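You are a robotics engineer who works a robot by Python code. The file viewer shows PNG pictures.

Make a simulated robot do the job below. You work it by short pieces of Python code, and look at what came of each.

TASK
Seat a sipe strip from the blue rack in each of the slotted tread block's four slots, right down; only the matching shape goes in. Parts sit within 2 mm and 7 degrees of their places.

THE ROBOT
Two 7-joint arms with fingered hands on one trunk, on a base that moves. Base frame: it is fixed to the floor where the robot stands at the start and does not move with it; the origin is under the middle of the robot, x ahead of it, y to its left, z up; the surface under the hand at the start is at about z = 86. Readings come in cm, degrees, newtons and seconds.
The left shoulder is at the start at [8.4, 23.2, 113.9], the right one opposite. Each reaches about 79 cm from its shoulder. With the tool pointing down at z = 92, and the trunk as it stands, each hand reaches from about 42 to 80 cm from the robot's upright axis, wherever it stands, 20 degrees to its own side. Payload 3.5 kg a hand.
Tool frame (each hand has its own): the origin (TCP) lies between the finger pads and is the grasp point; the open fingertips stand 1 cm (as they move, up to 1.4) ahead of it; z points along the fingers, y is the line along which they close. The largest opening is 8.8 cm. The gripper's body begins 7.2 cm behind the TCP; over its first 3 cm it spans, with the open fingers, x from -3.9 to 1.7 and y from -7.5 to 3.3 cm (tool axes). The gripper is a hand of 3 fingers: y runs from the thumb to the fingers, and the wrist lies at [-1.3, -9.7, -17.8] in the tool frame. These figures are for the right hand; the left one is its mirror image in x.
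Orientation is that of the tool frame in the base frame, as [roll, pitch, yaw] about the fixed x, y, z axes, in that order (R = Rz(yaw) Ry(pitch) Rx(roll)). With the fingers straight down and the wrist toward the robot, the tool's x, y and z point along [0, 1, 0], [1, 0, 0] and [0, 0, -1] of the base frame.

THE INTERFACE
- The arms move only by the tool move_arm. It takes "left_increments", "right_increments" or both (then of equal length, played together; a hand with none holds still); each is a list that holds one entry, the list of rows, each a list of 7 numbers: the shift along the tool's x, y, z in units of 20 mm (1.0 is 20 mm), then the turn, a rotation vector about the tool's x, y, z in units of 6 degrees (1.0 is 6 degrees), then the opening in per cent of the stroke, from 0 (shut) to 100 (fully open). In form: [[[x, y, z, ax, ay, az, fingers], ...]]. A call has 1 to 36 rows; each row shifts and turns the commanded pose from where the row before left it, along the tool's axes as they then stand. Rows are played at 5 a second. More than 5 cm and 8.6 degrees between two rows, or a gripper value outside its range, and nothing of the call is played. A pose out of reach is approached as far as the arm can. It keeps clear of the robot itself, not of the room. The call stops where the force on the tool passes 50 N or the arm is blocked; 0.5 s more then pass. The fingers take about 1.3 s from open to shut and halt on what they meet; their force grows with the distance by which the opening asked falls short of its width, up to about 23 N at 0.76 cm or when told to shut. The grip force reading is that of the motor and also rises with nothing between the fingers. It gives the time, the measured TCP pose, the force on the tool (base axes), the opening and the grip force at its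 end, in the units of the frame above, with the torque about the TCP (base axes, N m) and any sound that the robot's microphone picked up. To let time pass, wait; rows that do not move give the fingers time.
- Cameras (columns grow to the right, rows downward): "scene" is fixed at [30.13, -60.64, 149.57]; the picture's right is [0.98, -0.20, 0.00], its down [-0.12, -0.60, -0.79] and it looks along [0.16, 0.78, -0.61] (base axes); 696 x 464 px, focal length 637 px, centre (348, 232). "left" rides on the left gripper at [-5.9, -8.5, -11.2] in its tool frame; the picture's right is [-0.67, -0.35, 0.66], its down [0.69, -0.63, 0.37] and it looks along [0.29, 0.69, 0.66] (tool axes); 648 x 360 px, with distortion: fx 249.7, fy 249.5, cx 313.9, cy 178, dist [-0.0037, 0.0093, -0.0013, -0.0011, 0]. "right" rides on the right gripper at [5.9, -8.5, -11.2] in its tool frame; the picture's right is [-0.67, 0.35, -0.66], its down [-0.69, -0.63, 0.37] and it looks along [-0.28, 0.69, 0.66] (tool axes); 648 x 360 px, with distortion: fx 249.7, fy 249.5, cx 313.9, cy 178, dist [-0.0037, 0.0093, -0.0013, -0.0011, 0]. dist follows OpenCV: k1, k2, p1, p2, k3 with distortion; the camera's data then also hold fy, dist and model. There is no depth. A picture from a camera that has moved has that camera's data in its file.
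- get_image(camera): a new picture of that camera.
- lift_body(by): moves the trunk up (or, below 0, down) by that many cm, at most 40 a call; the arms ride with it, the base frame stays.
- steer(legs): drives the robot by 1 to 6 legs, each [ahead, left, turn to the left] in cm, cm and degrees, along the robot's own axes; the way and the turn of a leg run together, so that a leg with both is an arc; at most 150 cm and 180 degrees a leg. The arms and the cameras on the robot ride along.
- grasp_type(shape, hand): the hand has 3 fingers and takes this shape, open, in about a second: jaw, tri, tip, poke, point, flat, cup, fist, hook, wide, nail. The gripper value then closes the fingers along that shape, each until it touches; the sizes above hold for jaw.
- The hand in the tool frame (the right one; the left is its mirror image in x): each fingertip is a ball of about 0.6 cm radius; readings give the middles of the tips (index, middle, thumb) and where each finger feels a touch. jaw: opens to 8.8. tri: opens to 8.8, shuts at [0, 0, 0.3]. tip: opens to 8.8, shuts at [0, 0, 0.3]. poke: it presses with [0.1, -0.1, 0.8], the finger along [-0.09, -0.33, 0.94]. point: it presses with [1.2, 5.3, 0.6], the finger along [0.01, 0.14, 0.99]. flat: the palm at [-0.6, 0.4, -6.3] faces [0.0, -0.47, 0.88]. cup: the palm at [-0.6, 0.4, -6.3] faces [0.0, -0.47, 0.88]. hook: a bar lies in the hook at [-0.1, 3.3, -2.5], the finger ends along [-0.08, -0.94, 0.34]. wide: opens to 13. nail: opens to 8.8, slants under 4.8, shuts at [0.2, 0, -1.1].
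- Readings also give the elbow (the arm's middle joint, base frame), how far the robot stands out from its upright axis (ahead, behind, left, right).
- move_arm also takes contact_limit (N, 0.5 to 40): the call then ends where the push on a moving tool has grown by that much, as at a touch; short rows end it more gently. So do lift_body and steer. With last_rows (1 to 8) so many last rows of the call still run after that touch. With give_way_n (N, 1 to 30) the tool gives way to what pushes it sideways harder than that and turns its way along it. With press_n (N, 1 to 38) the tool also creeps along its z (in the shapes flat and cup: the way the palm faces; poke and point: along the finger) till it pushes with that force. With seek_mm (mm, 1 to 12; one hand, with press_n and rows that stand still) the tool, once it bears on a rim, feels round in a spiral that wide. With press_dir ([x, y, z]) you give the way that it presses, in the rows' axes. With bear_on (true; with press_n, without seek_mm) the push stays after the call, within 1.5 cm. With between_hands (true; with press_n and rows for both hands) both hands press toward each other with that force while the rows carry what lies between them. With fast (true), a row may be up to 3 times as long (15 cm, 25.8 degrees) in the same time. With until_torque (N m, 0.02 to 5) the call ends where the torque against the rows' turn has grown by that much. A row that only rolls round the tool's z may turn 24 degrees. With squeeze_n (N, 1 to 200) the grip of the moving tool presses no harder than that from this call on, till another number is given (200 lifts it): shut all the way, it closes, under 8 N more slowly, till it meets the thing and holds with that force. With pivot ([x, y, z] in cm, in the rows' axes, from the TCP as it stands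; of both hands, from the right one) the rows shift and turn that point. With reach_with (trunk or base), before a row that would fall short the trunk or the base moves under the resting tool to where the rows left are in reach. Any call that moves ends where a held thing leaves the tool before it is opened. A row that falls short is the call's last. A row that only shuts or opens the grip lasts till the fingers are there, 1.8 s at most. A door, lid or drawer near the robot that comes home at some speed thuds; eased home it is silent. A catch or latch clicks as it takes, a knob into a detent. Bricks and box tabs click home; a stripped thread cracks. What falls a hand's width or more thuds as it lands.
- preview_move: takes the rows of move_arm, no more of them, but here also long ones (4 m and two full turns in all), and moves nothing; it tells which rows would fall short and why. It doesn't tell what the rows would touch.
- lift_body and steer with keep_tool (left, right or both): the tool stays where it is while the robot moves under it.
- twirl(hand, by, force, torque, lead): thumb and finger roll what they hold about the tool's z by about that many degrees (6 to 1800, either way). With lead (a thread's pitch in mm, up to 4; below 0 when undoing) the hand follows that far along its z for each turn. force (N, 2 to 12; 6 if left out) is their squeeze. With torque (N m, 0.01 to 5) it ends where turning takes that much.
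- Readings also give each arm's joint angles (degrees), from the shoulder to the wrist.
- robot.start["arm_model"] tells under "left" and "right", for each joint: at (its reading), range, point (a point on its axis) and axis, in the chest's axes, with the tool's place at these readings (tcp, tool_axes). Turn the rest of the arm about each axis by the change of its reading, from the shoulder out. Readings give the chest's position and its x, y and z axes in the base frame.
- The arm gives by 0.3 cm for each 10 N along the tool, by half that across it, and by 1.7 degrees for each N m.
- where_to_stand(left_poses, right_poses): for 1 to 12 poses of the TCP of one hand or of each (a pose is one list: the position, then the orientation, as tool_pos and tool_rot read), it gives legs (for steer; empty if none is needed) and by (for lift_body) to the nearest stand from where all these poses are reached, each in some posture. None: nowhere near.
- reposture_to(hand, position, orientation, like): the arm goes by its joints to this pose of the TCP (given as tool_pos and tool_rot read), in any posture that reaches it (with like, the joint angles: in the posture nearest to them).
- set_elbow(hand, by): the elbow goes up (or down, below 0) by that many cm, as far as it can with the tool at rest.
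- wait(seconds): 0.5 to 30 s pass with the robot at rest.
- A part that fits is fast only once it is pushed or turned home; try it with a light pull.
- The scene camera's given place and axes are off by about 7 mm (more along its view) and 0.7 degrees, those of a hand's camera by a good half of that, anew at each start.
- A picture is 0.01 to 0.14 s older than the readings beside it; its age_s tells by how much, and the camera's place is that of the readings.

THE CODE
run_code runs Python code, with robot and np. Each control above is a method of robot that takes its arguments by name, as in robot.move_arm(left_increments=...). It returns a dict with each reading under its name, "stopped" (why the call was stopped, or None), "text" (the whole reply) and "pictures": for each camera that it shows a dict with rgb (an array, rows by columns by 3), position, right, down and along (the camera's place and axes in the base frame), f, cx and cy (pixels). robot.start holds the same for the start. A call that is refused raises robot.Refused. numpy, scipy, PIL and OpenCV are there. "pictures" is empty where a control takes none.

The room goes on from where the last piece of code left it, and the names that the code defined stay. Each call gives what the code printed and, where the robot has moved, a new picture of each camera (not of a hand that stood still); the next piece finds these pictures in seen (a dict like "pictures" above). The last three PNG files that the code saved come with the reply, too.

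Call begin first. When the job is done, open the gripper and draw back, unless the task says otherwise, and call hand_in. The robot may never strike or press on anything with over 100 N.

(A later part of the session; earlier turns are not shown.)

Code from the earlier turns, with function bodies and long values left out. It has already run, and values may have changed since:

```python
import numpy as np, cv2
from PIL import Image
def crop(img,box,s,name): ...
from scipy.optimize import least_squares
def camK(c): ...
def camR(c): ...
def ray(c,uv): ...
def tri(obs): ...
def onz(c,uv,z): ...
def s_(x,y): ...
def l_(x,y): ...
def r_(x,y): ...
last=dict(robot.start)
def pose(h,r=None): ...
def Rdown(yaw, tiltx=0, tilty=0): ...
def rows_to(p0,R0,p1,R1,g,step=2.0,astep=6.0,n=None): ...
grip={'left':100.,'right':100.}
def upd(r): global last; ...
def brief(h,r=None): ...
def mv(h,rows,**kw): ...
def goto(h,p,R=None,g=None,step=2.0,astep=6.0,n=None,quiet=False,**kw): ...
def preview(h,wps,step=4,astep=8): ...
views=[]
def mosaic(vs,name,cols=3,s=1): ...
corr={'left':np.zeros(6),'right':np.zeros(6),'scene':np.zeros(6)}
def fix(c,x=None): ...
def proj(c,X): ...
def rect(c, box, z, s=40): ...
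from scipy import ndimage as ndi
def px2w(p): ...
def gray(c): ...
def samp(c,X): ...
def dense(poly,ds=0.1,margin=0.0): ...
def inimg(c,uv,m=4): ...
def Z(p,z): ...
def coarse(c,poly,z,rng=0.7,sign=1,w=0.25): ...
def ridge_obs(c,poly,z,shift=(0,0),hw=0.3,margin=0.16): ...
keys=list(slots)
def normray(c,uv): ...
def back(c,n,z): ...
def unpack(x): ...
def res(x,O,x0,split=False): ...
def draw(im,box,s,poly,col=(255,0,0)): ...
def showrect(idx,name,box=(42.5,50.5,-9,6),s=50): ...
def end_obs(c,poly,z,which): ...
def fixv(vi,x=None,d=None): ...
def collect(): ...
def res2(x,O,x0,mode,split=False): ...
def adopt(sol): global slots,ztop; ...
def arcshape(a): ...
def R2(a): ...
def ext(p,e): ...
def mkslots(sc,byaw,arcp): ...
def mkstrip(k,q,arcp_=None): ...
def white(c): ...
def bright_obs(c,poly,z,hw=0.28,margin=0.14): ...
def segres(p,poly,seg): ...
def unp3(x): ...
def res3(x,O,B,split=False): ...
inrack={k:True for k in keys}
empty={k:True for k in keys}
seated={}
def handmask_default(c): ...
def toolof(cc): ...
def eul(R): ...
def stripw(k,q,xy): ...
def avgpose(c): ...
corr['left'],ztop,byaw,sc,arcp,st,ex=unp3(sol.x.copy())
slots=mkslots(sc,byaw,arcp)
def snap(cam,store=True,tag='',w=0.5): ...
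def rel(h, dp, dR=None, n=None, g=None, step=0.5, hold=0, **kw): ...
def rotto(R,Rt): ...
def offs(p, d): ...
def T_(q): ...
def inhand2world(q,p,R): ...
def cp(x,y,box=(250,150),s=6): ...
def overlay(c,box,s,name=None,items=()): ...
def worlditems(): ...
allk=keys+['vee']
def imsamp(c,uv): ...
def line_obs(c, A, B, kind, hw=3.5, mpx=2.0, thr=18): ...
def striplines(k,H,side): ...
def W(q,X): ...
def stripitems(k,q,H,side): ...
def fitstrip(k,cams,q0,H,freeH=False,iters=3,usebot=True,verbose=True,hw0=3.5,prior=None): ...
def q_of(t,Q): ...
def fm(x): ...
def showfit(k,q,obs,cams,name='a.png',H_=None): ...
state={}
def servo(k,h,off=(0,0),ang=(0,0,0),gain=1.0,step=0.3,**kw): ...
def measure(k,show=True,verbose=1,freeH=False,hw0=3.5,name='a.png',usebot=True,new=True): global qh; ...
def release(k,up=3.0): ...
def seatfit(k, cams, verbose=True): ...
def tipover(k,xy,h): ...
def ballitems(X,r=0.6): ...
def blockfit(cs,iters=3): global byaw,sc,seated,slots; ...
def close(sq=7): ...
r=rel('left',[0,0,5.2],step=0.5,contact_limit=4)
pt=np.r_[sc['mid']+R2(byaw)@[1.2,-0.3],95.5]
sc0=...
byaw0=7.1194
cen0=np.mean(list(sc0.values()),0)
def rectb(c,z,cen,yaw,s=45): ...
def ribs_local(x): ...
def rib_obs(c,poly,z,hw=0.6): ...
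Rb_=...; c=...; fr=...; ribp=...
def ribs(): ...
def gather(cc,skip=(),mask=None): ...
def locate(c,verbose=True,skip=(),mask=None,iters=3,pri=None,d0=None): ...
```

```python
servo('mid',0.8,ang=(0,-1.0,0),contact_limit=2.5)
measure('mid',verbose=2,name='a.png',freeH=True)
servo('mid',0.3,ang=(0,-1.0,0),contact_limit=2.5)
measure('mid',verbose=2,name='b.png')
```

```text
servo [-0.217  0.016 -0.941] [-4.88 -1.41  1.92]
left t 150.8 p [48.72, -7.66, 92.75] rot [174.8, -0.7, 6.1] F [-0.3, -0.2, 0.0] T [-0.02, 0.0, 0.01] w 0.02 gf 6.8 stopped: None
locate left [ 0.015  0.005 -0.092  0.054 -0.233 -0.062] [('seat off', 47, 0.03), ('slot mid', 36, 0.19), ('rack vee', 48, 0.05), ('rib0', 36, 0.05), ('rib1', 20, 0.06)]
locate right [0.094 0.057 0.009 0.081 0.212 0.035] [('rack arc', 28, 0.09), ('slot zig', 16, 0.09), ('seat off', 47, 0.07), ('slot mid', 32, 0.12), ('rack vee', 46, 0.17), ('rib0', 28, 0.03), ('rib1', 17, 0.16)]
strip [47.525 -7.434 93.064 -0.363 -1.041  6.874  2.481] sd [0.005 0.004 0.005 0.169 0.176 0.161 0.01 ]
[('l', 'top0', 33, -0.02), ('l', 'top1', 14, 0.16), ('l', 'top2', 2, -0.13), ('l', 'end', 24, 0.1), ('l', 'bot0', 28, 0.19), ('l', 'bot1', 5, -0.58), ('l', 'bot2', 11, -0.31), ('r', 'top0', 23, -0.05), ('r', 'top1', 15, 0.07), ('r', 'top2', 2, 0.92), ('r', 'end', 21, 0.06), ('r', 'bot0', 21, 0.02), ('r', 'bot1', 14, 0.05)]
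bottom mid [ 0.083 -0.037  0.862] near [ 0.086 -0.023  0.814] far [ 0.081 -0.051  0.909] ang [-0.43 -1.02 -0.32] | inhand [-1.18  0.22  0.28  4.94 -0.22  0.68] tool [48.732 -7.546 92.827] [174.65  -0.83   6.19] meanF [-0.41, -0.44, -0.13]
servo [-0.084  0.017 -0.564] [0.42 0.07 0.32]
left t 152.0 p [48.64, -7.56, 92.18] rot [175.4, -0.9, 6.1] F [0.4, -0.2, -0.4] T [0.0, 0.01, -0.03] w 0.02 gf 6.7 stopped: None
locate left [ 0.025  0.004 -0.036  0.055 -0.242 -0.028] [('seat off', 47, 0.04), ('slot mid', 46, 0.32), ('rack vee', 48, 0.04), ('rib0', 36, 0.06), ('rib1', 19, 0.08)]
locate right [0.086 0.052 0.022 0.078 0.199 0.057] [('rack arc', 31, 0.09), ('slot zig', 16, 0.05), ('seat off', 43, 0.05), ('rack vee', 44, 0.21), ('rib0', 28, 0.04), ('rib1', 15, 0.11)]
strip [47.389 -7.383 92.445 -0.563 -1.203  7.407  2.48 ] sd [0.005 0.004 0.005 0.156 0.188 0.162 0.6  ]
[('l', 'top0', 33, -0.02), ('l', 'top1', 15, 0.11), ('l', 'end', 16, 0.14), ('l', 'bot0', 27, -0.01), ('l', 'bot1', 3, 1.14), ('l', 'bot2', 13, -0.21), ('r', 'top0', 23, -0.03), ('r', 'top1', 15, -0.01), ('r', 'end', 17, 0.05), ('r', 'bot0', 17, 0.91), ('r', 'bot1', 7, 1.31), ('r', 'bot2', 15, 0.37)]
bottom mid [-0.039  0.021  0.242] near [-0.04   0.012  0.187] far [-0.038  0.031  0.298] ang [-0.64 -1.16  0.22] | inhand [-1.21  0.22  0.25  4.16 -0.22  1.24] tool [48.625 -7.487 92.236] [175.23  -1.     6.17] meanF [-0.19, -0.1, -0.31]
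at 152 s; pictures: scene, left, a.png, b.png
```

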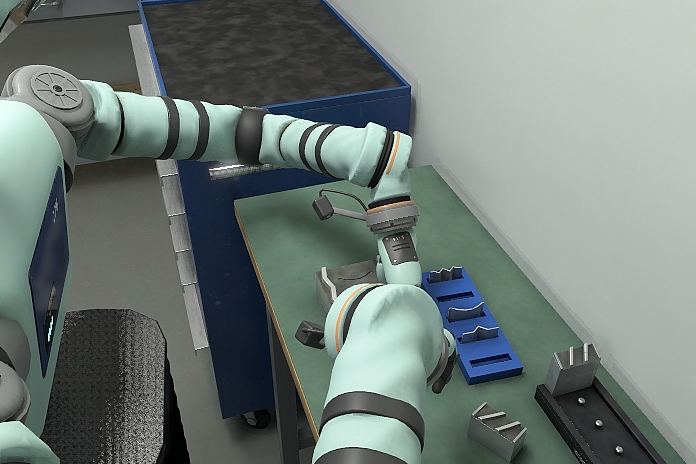

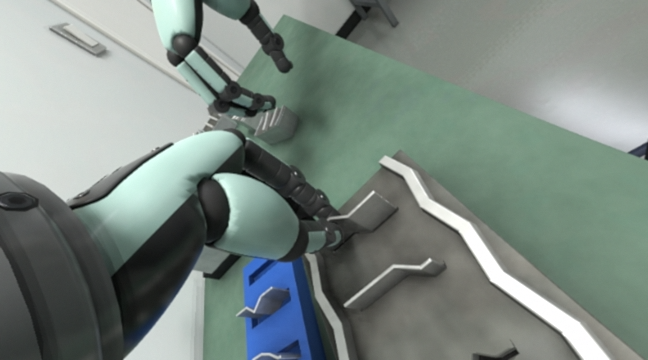

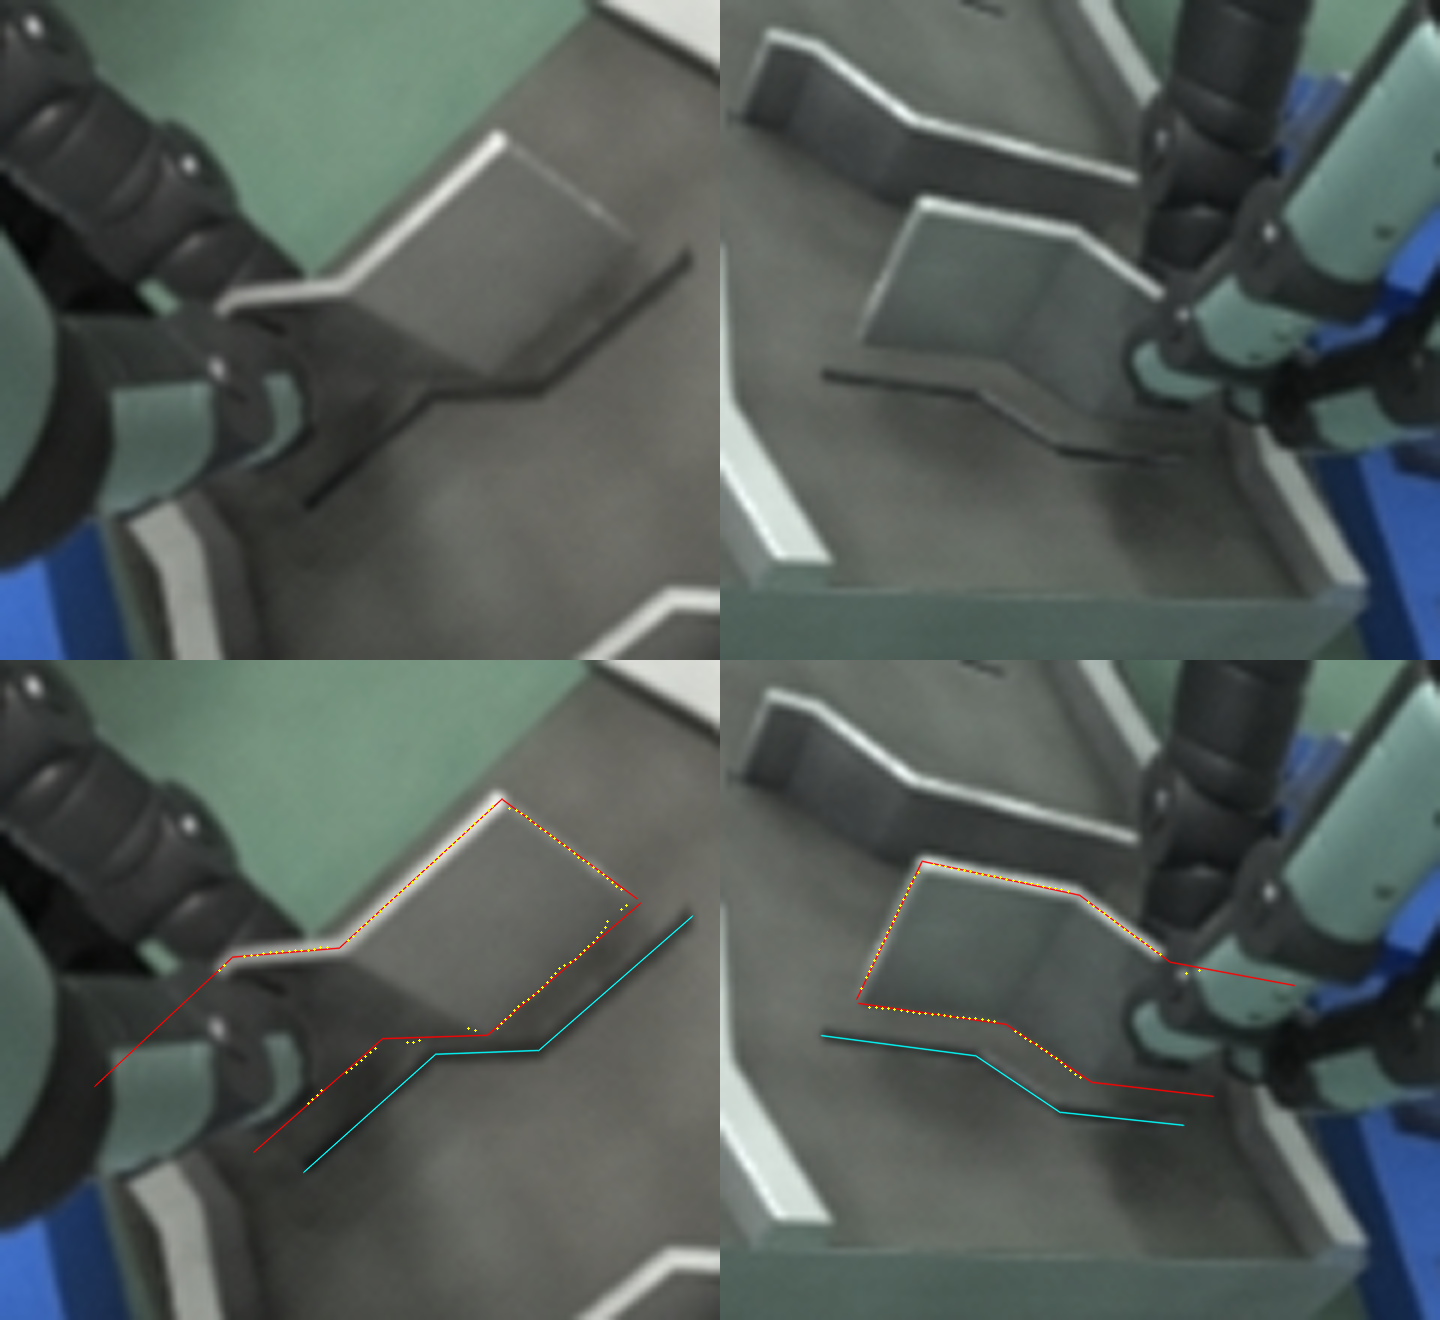

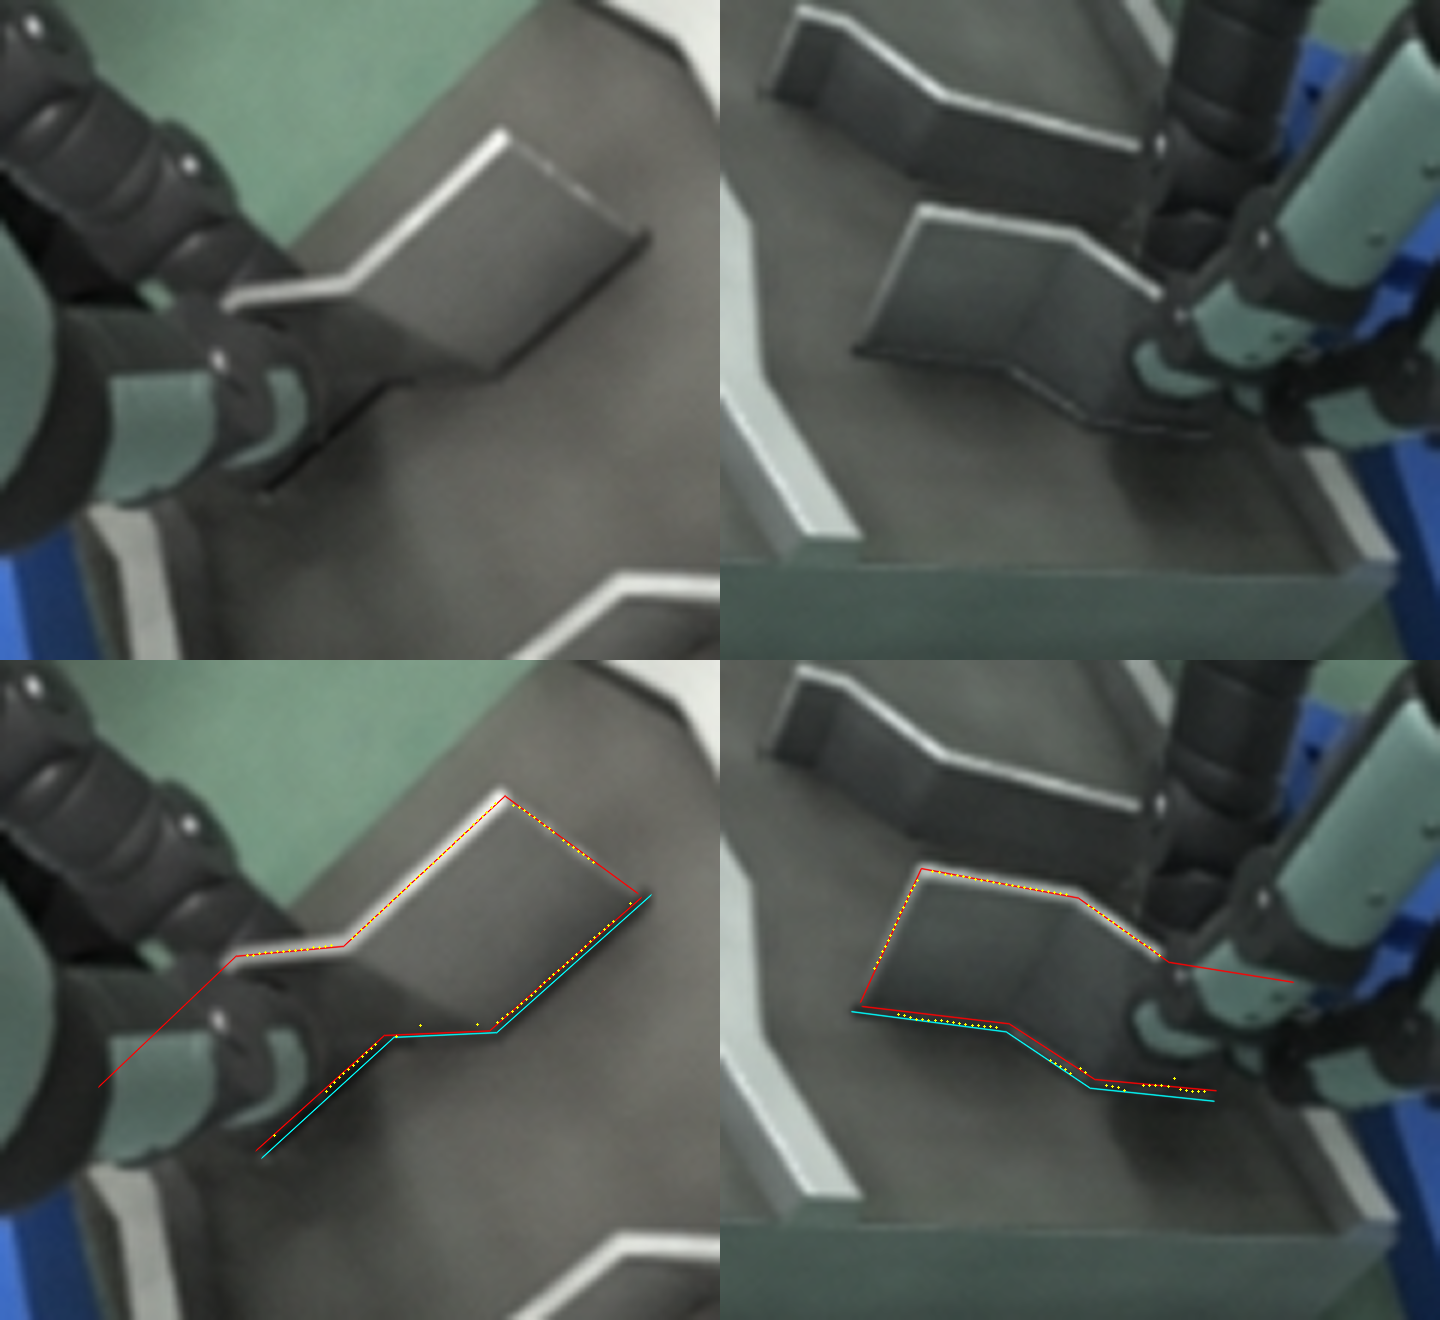

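```python
r=servo('mid',-0.25,ang=(-0.4,-1.0,0.1),step=0.06,contact_limit=2.5)
measure('mid',usebot=False,verbose=2)
```

```text
servo [ 0.049 -0.027 -0.497] [ 0.22  0.19 -0.12]
left t 154.4 p [48.65, -7.54, 91.77] rot [175.4, -0.9, 6.1] F [-0.2, -0.5, -0.8] T [0.02, 0.0, 0.03] w 0.02 gf 6.3 stopped: None
locate left [ 0.085 -0.072 -0.008 -0.013 -0.164  0.006] [('seat off', 47, 0.04), ('rack vee', 48, 0.04), ('rib0', 36, 0.05), ('rib1', 18, 0.08)]
locate right [0.082 0.038 0.012 0.053 0.222 0.033] [('rack arc', 31, 0.1), ('slot zig', 16, 0.06), ('seat off', 42, 0.07), ('rack vee', 45, 0.17), ('rib0', 28, 0.04), ('rib1', 12, 0.11)]
strip [47.394 -7.438 91.94   0.169 -1.855  7.328  2.48 ] sd [0.006 0.005 0.005 0.818 0.233 0.211 0.6  ]
[('l', 'top0', 33, -0.02), ('l', 'top1', 15, 0.09), ('l', 'end', 8, 0.09), ('r', 'top0', 23, -0.06), ('r', 'top1', 15, 0.05), ('r', 'end', 11, -0.06)]
bottom mid [-0.011 -0.003 -0.262] near [-0.011 -0.009 -0.342] far [-0.011  0.003 -0.181] ang [ 0.05 -1.86  0.14] | inhand [-1.22  0.23  0.26  4.79 -0.87  1.15] tool [48.639 -7.56  91.724] [175.29  -1.04   6.15] meanF [-0.06, -0.11, -0.49]
at 155 s; pictures: scene, left, a.png
```

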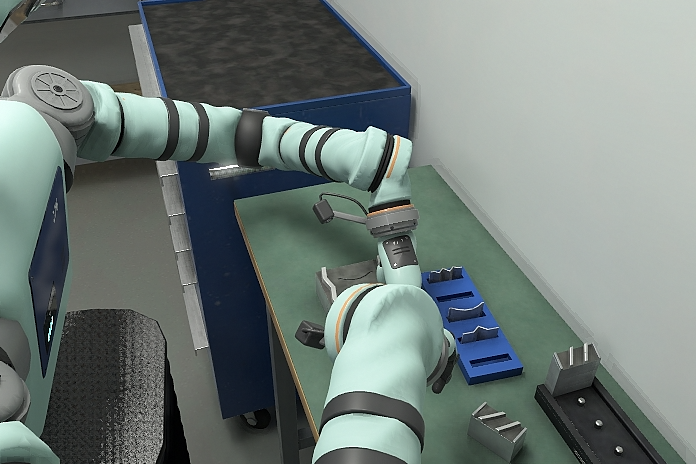

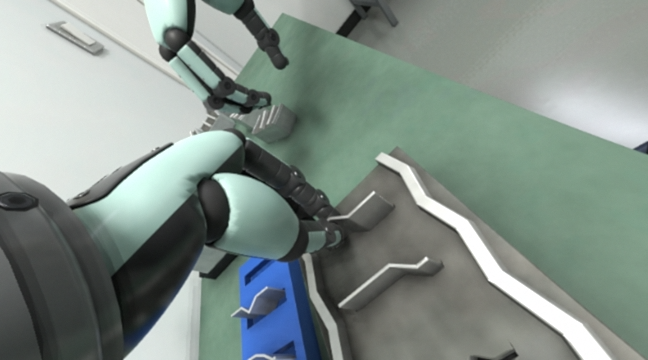

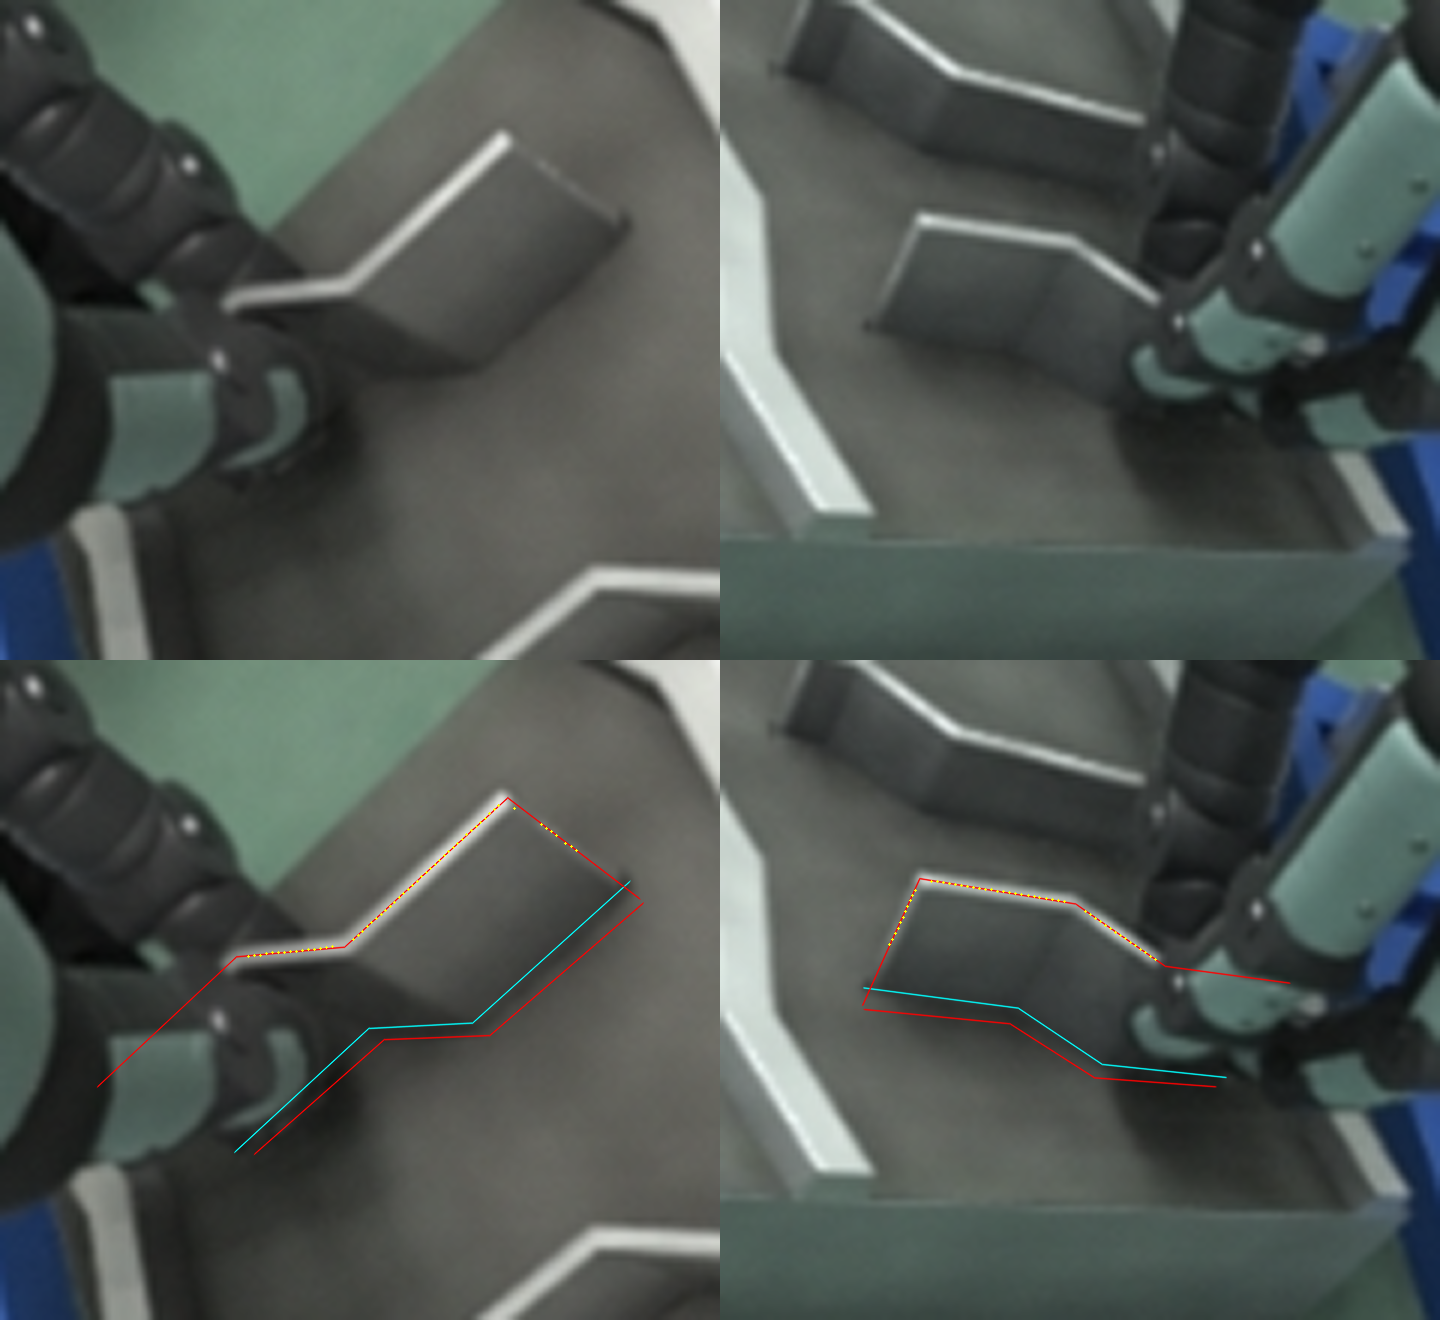

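```python
r=servo('mid',-0.6,ang=(0,-0.3,0.1),step=0.06,contact_limit=2.5)
measure('mid',usebot=False,show=False)
r=rel('left',[0,0,-0.5],step=0.05,contact_limit=3.5);print(r['left_fingertips'],r.get('left_touch'))
measure('mid',usebot=False)
```

```text
servo [ 0.071  0.013 -0.37 ] [-0.25  1.54 -0.04]
left t 156.6 p [48.63, -7.46, 91.39] rot [175.7, 0.8, 6.0] F [-0.5, -0.5, -0.2] T [-0.05, 0.02, 0.0] w 0.02 gf 7.0 stopped: None
bottom mid [ 0.005 -0.051 -0.577] near [ 0.007 -0.036 -0.557] far [ 0.002 -0.067 -0.596] ang [-3.12  0.95 -0.34] | inhand [-1.19  0.26  0.27  1.31  0.2   0.76] tool [48.733 -7.48  91.357] [175.56   0.69   6.08] meanF [-0.26, -0.44, -0.01]
left t 159.3 p [48.59, -7.6, 90.86] rot [175.7, 0.8, 6.0] F [0.4, -0.3, 0.8] T [-0.01, -0.01, 0.02] w 0.02 gf 6.9 stopped: None
[[-0.5, 0.5, 0.32], [0.88, 0.51, 0.34], [0.06, -0.32, 0.32]] [[-0.55, 0.12, 0.33], [0.91, 0.06, 0.33], [-0.06, -0.03, 0.24]]
bottom mid [-0.028 -0.001 -0.973] near [-0.027  0.004 -0.962] far [-0.029 -0.006 -0.985] ang [-1.37  0.48 -0.1 ] | inhand [-1.2   0.25  0.3   3.07 -0.25  0.98] tool [48.691 -7.51  90.933] [175.55   0.68   6.09] meanF [-0.26, -0.5, 1.63]
at 160 s; pictures: scene, left, a.png
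```

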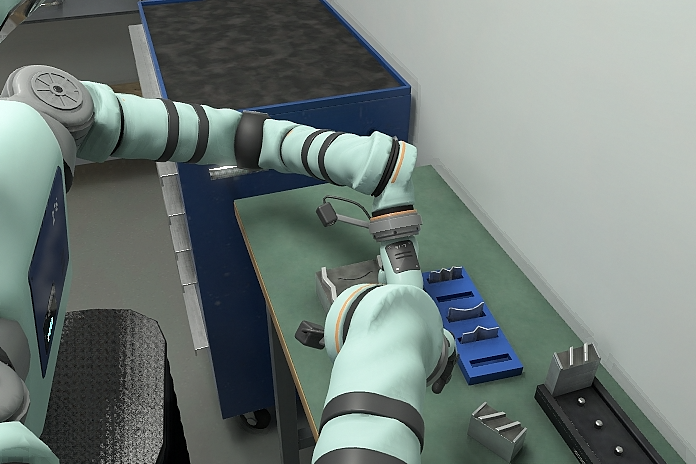

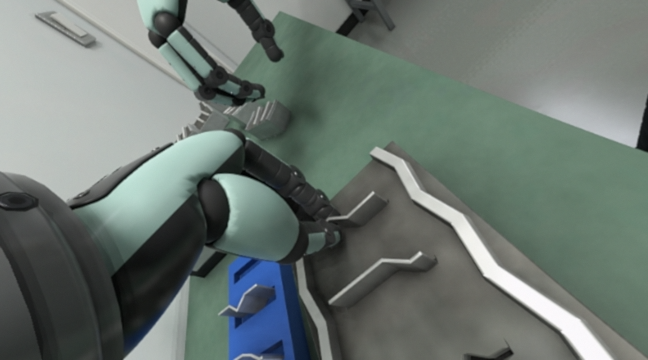

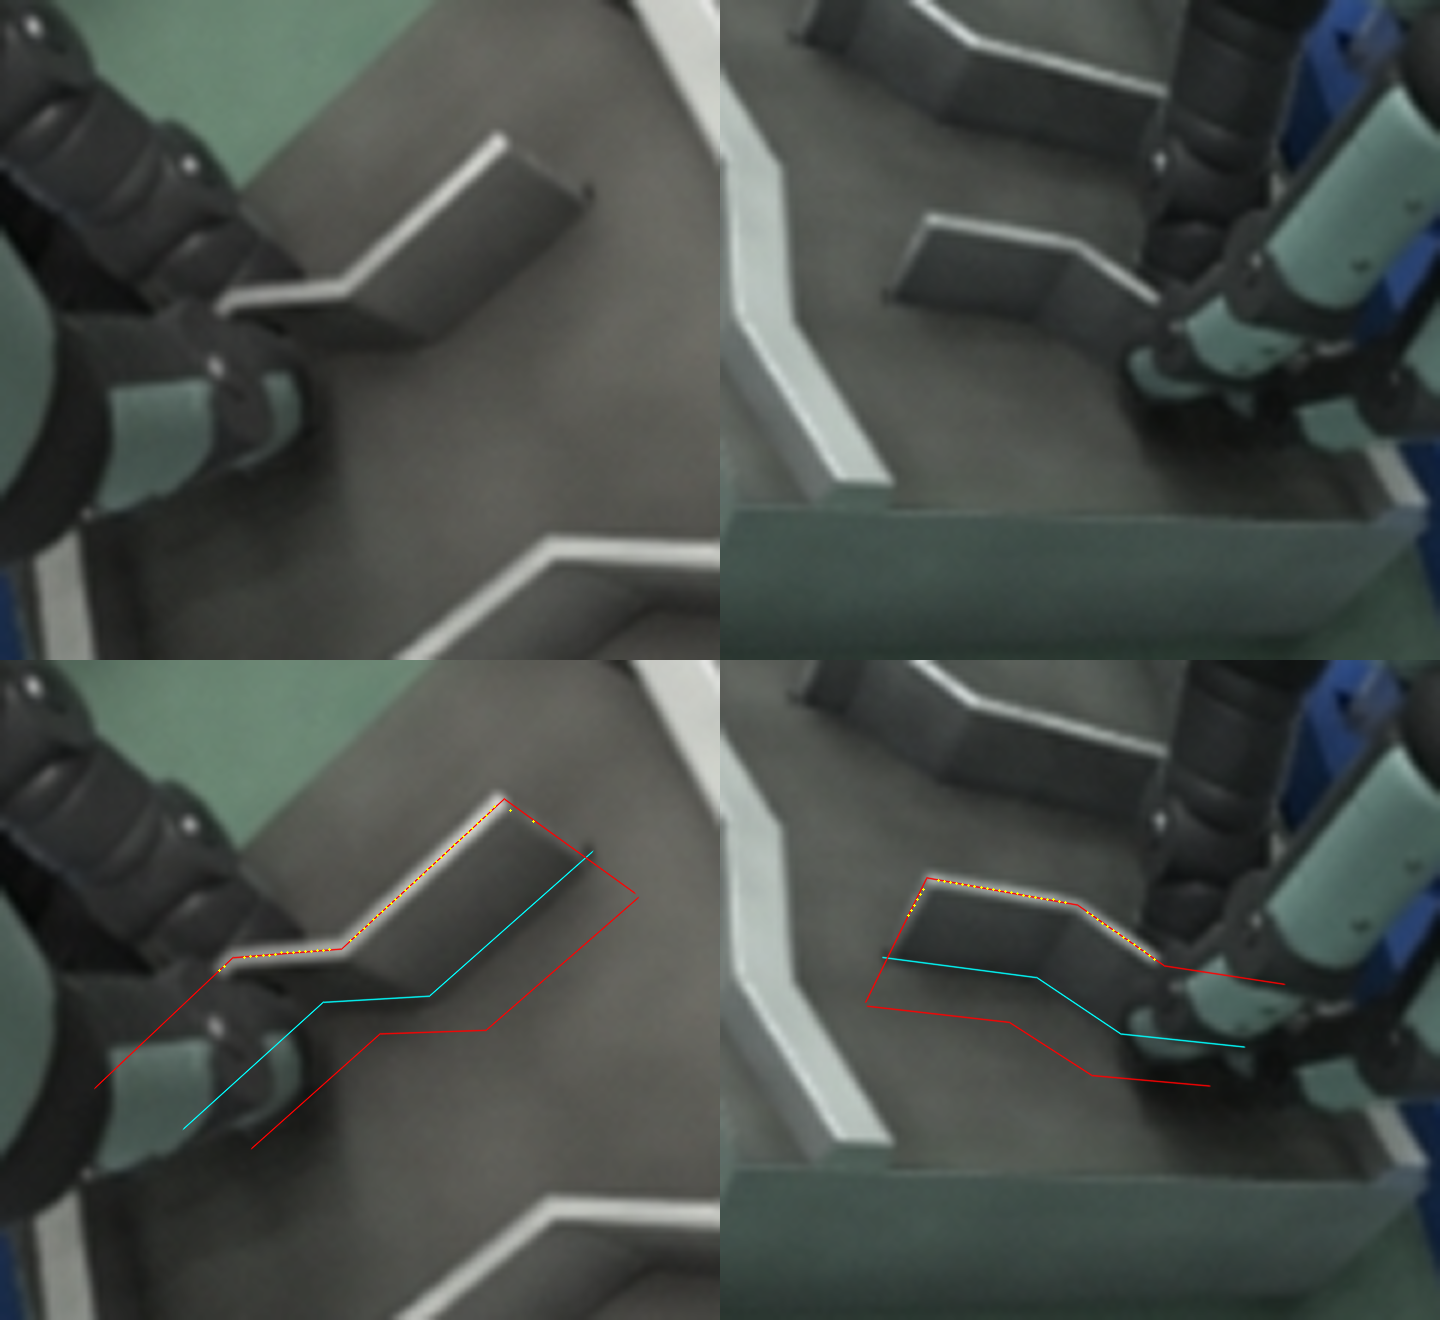

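```python
r=rel('left',[0,0,-0.12],n=3,hold=3);print(r.get('left_mean force'),r.get('left_touch'))
measure('mid',usebot=False,show=False)
def release(k,up=4.0,ease=0.2):
    rel('left',[0,0,ease],step=0.05)
    r=mv('left',[[0,0,0,0,0,0,10]]*2+[[0,0,0,0,0,0,20]]*2);grip['left']=20;brief('left');print(r['left_fingertips'],r.get('left_touch'))
    rel('left',[0,0,up],step=0.4,contact_limit=3)
    empty[k]=False;seated[k]=np.r_[sc[k],byaw,ztop+1.5]
    cl=snap('left');cr=snap('right',w=0)
    ccl=locate(cl,skip=[('seat',k)]);ccr=locate(cr,skip=[('seat',k)],d0=state['dr']);state['dr']=ccr['d']
    q=seatfit(k,[ccl,ccr]);seated[k]=np.r_[q[:2],q[5],q[2]]
release('mid')
```

```text
left t 161.1 p [48.62, -7.57, 90.82] rot [175.7, 0.8, 6.0] F [0.3, -1.0, 4.0] T [-0.02, 0.02, 0.0] w 0.02 gf 6.7 stopped: None
[-0.25, -0.89, 3.61] [[-0.42, 0.12, 0.31], [0.9, 0.06, 0.29], [-0.05, 0.02, 0.27]]
bottom mid [-0.025 -0.001 -0.978] near [-0.024  0.003 -0.969] far [-0.026 -0.005 -0.988] ang [-0.83  0.35 -0.09] | inhand [-1.21  0.24  0.34  3.66 -0.37  0.98] tool [48.699 -7.519 90.894] [175.5    0.67   6.1 ] meanF [-0.59, -0.84, 3.66]
left t 162.8 p [48.63, -7.56, 90.86] rot [175.7, 0.8, 6.0] F [0.8, -1.2, 2.1] T [0.0, -0.03, -0.02] w 0.02 gf 6.8 stopped: None
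left t 165.0 p [48.74, -7.46, 90.85] rot [175.7, 0.8, 6.0] F [0.2, -0.4, -0.3] T [0.02, 0.01, 0.01] w 1.45 gf 0.0 stopped: None
[[-0.48, 1.48, 0.41], [1.02, 1.36, 0.29], [0.01, -1.53, 0.28]] None
left t 167.5 p [48.66, -7.45, 95.02] rot [175.7, 0.8, 6.0] F [-0.1, 0.4, -0.6] T [0.04, 0.01, 0.0] w 1.45 gf 0.2 stopped: None
locate left [ 0.029 -0.055  0.043 -0.056 -0.091 -0.02 ] [('seat off', 47, 0.03), ('rack vee', 48, 0.03), ('rib0', 37, 0.03), ('rib1', 18, 0.08)]
locate right [0.074 0.058 0.032 0.101 0.201 0.092] [('rack arc', 24, 0.09), ('slot zig', 16, 0.06), ('seat off', 47, 0.05), ('rack vee', 39, 0.22), ('rib0', 28, 0.05), ('rib1', 33, 0.1)]
mid top: off [-0.012  0.011] proud 1.511 ends [1.508 1.513] ang [-0.23 -0.03  0.02] n 124 med 0.02
at 168 s; pictures: scene, left
```

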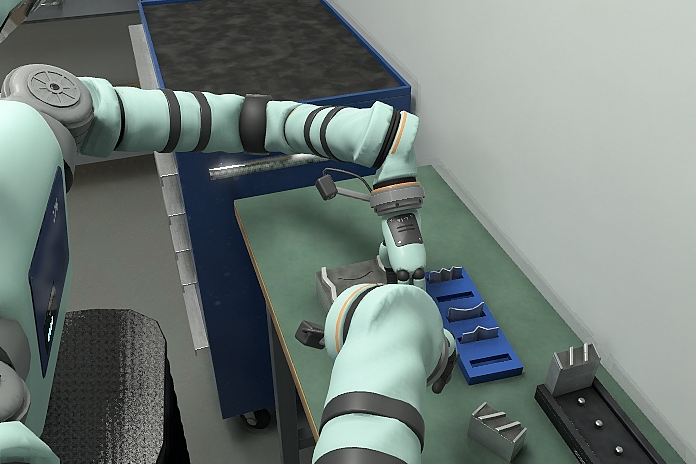

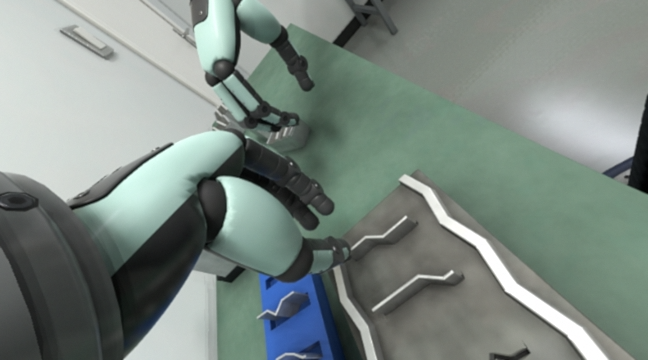

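```python
def approach(k,xy,dz=0.2,g=26):
    tgt=np.r_[stripw(k,st[k],xy),st[k][3]-dz];Rt=Rdown(-90+st[k][2])
    goto('left',tgt+[0,0,6.5],Rt,g=g,step=1.5)
    goto('left',tgt+[0,0,2],Rt,step=0.8,contact_limit=3)
    c=snap('left');cc=locate(c);p,R=toolof(cc);print((p-tgt).round(3),eul(R),c['tips'].tolist())
    r=rel('left',tgt-p,rotto(R,Rt),step=0.4,contact_limit=3)
    c=snap('left');cc=locate(c);p,R=toolof(cc);print((p-tgt).round(3),eul(R))
    e=tgt-p
    if np.abs(e).max()>0.06 and not r['stopped']:
        rel('left',e,n=2);c=snap('left');cc=locate(c);p,R=toolof(cc);print((p-tgt).round(3),eul(R))
    crop(c['rgb'],(250,150,450,330),5,'a.png')
approach('zig',(0.25,0.0))
```

```text
left t 170.6 p [59.44, 3.87, 95.39] rot [179.6, 0.0, 1.9] F [-1.0, 0.5, -0.3] T [0.02, 0.0, -0.01] w 1.96 gf 0.1 stopped: None
left t 172.8 p [59.62, 4.18, 91.21] rot [-179.9, 0.1, 2.0] F [-0.1, 0.0, 0.3] T [-0.05, -0.02, -0.01] w 1.96 gf 0.0 stopped: None
locate left [ 0.133 -0.044 -0.034 -0.    -0.158 -0.052] [('slot arc', 42, 0.08), ('rack arc', 27, 0.09), ('slot zig', 48, 0.06), ('rack zig', 35, 0.06), ('seat off', 31, 0.02), ('seat mid', 20, 0.02), ('rack vee', 43, 0.05), ('rib1', 56, 0.05)]
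[0.082 0.203 2.08 ] [-179.99   -0.03    2.11] [[-0.47, 1.69, 0.39], [1.0, 1.68, 0.24], [0.0, -1.79, 0.27]]
left t 174.9 p [59.39, 3.9, 89.03] rot [-179.9, 0.1, 2.0] F [0.2, 0.0, -0.7] T [0.0, -0.02, 0.05] w 1.96 gf 0.1 stopped: None
locate left [ 0.037  0.005 -0.041  0.009 -0.216 -0.043] [('slot arc', 27, 0.09), ('rack arc', 25, 0.1), ('slot zig', 29, 0.09), ('rack zig', 37, 0.07), ('seat off', 14, 0.03), ('seat mid', 10, 0.06), ('rack vee', 28, 0.06), ('rib1', 56, 0.05)]
[-0.022  0.01  -0.009] [179.95  -0.03   2.12]
at 175 s; pictures: scene, left, a.png
```

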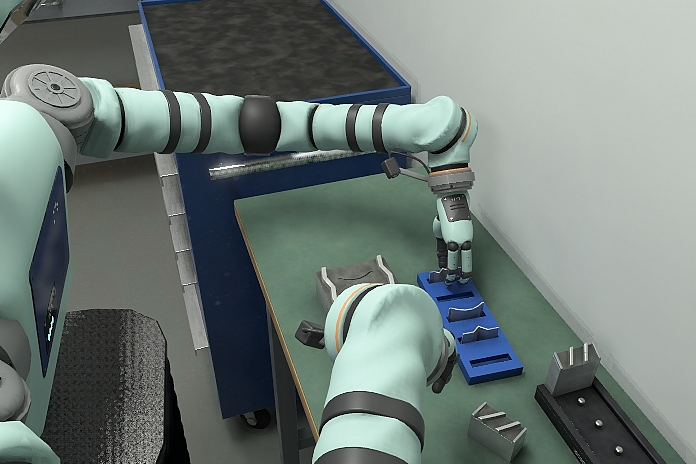

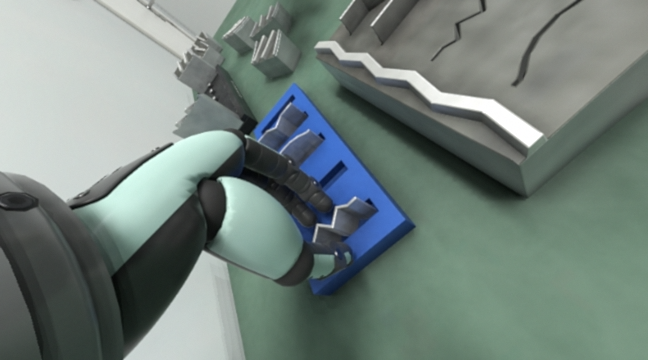

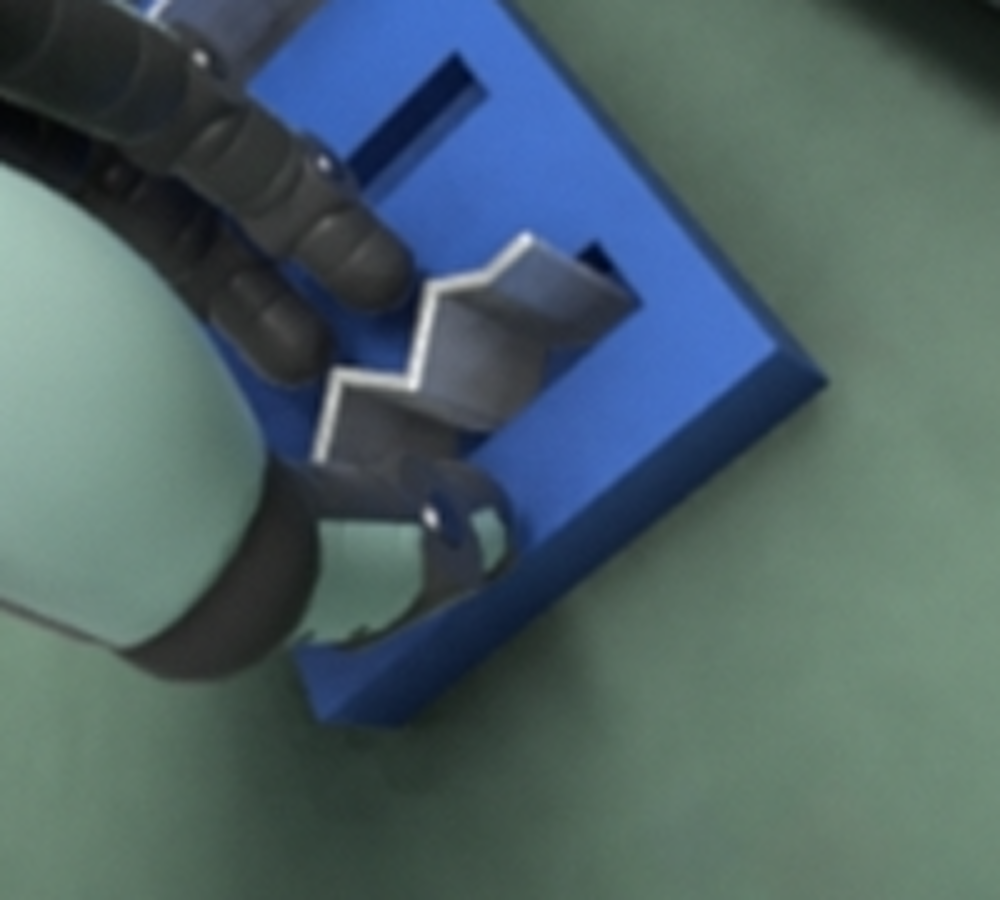

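```python
close()
c=snap('left');crop(c['rgb'],(250,150,450,330),5,'a.png')
inrack['zig']=False
r=rel('left',[0,0,1.3],step=0.15,contact_limit=4);print(r['left_fingertips'],r.get('left_touch'))
c=snap('left');crop(c['rgb'],(250,150,450,330),5,'b.png')
```

```text
left t 177.7 p [59.45, 3.94, 88.97] rot [-179.9, 0.1, 2.0] F [0.5, -0.6, 0.2] T [0.02, 0.0, 0.03] w 0.02 gf 4.8 stopped: None
[[-0.54, 0.29, 0.46], [0.93, 0.43, 0.29], [0.1, -0.44, 0.26]] [[-0.26, 0.01, 0.27], [0.57, 0.09, 0.26], [-0.13, -0.19, 0.24]]
left t 180.4 p [59.34, 4.11, 90.25] rot [-179.9, 0.0, 2.0] F [0.0, -0.5, -0.2] T [0.01, 0.0, 0.0] w 0.02 gf 5.0 stopped: None
[[-0.54, 0.29, 0.46], [0.93, 0.43, 0.29], [0.0, -0.51, 0.27]] [[-0.31, 0.02, 0.26], [0.44, 0.12, 0.21], [-0.2, -0.23, 0.34]]
at 181 s; pictures: scene, left, a.png, b.png
```

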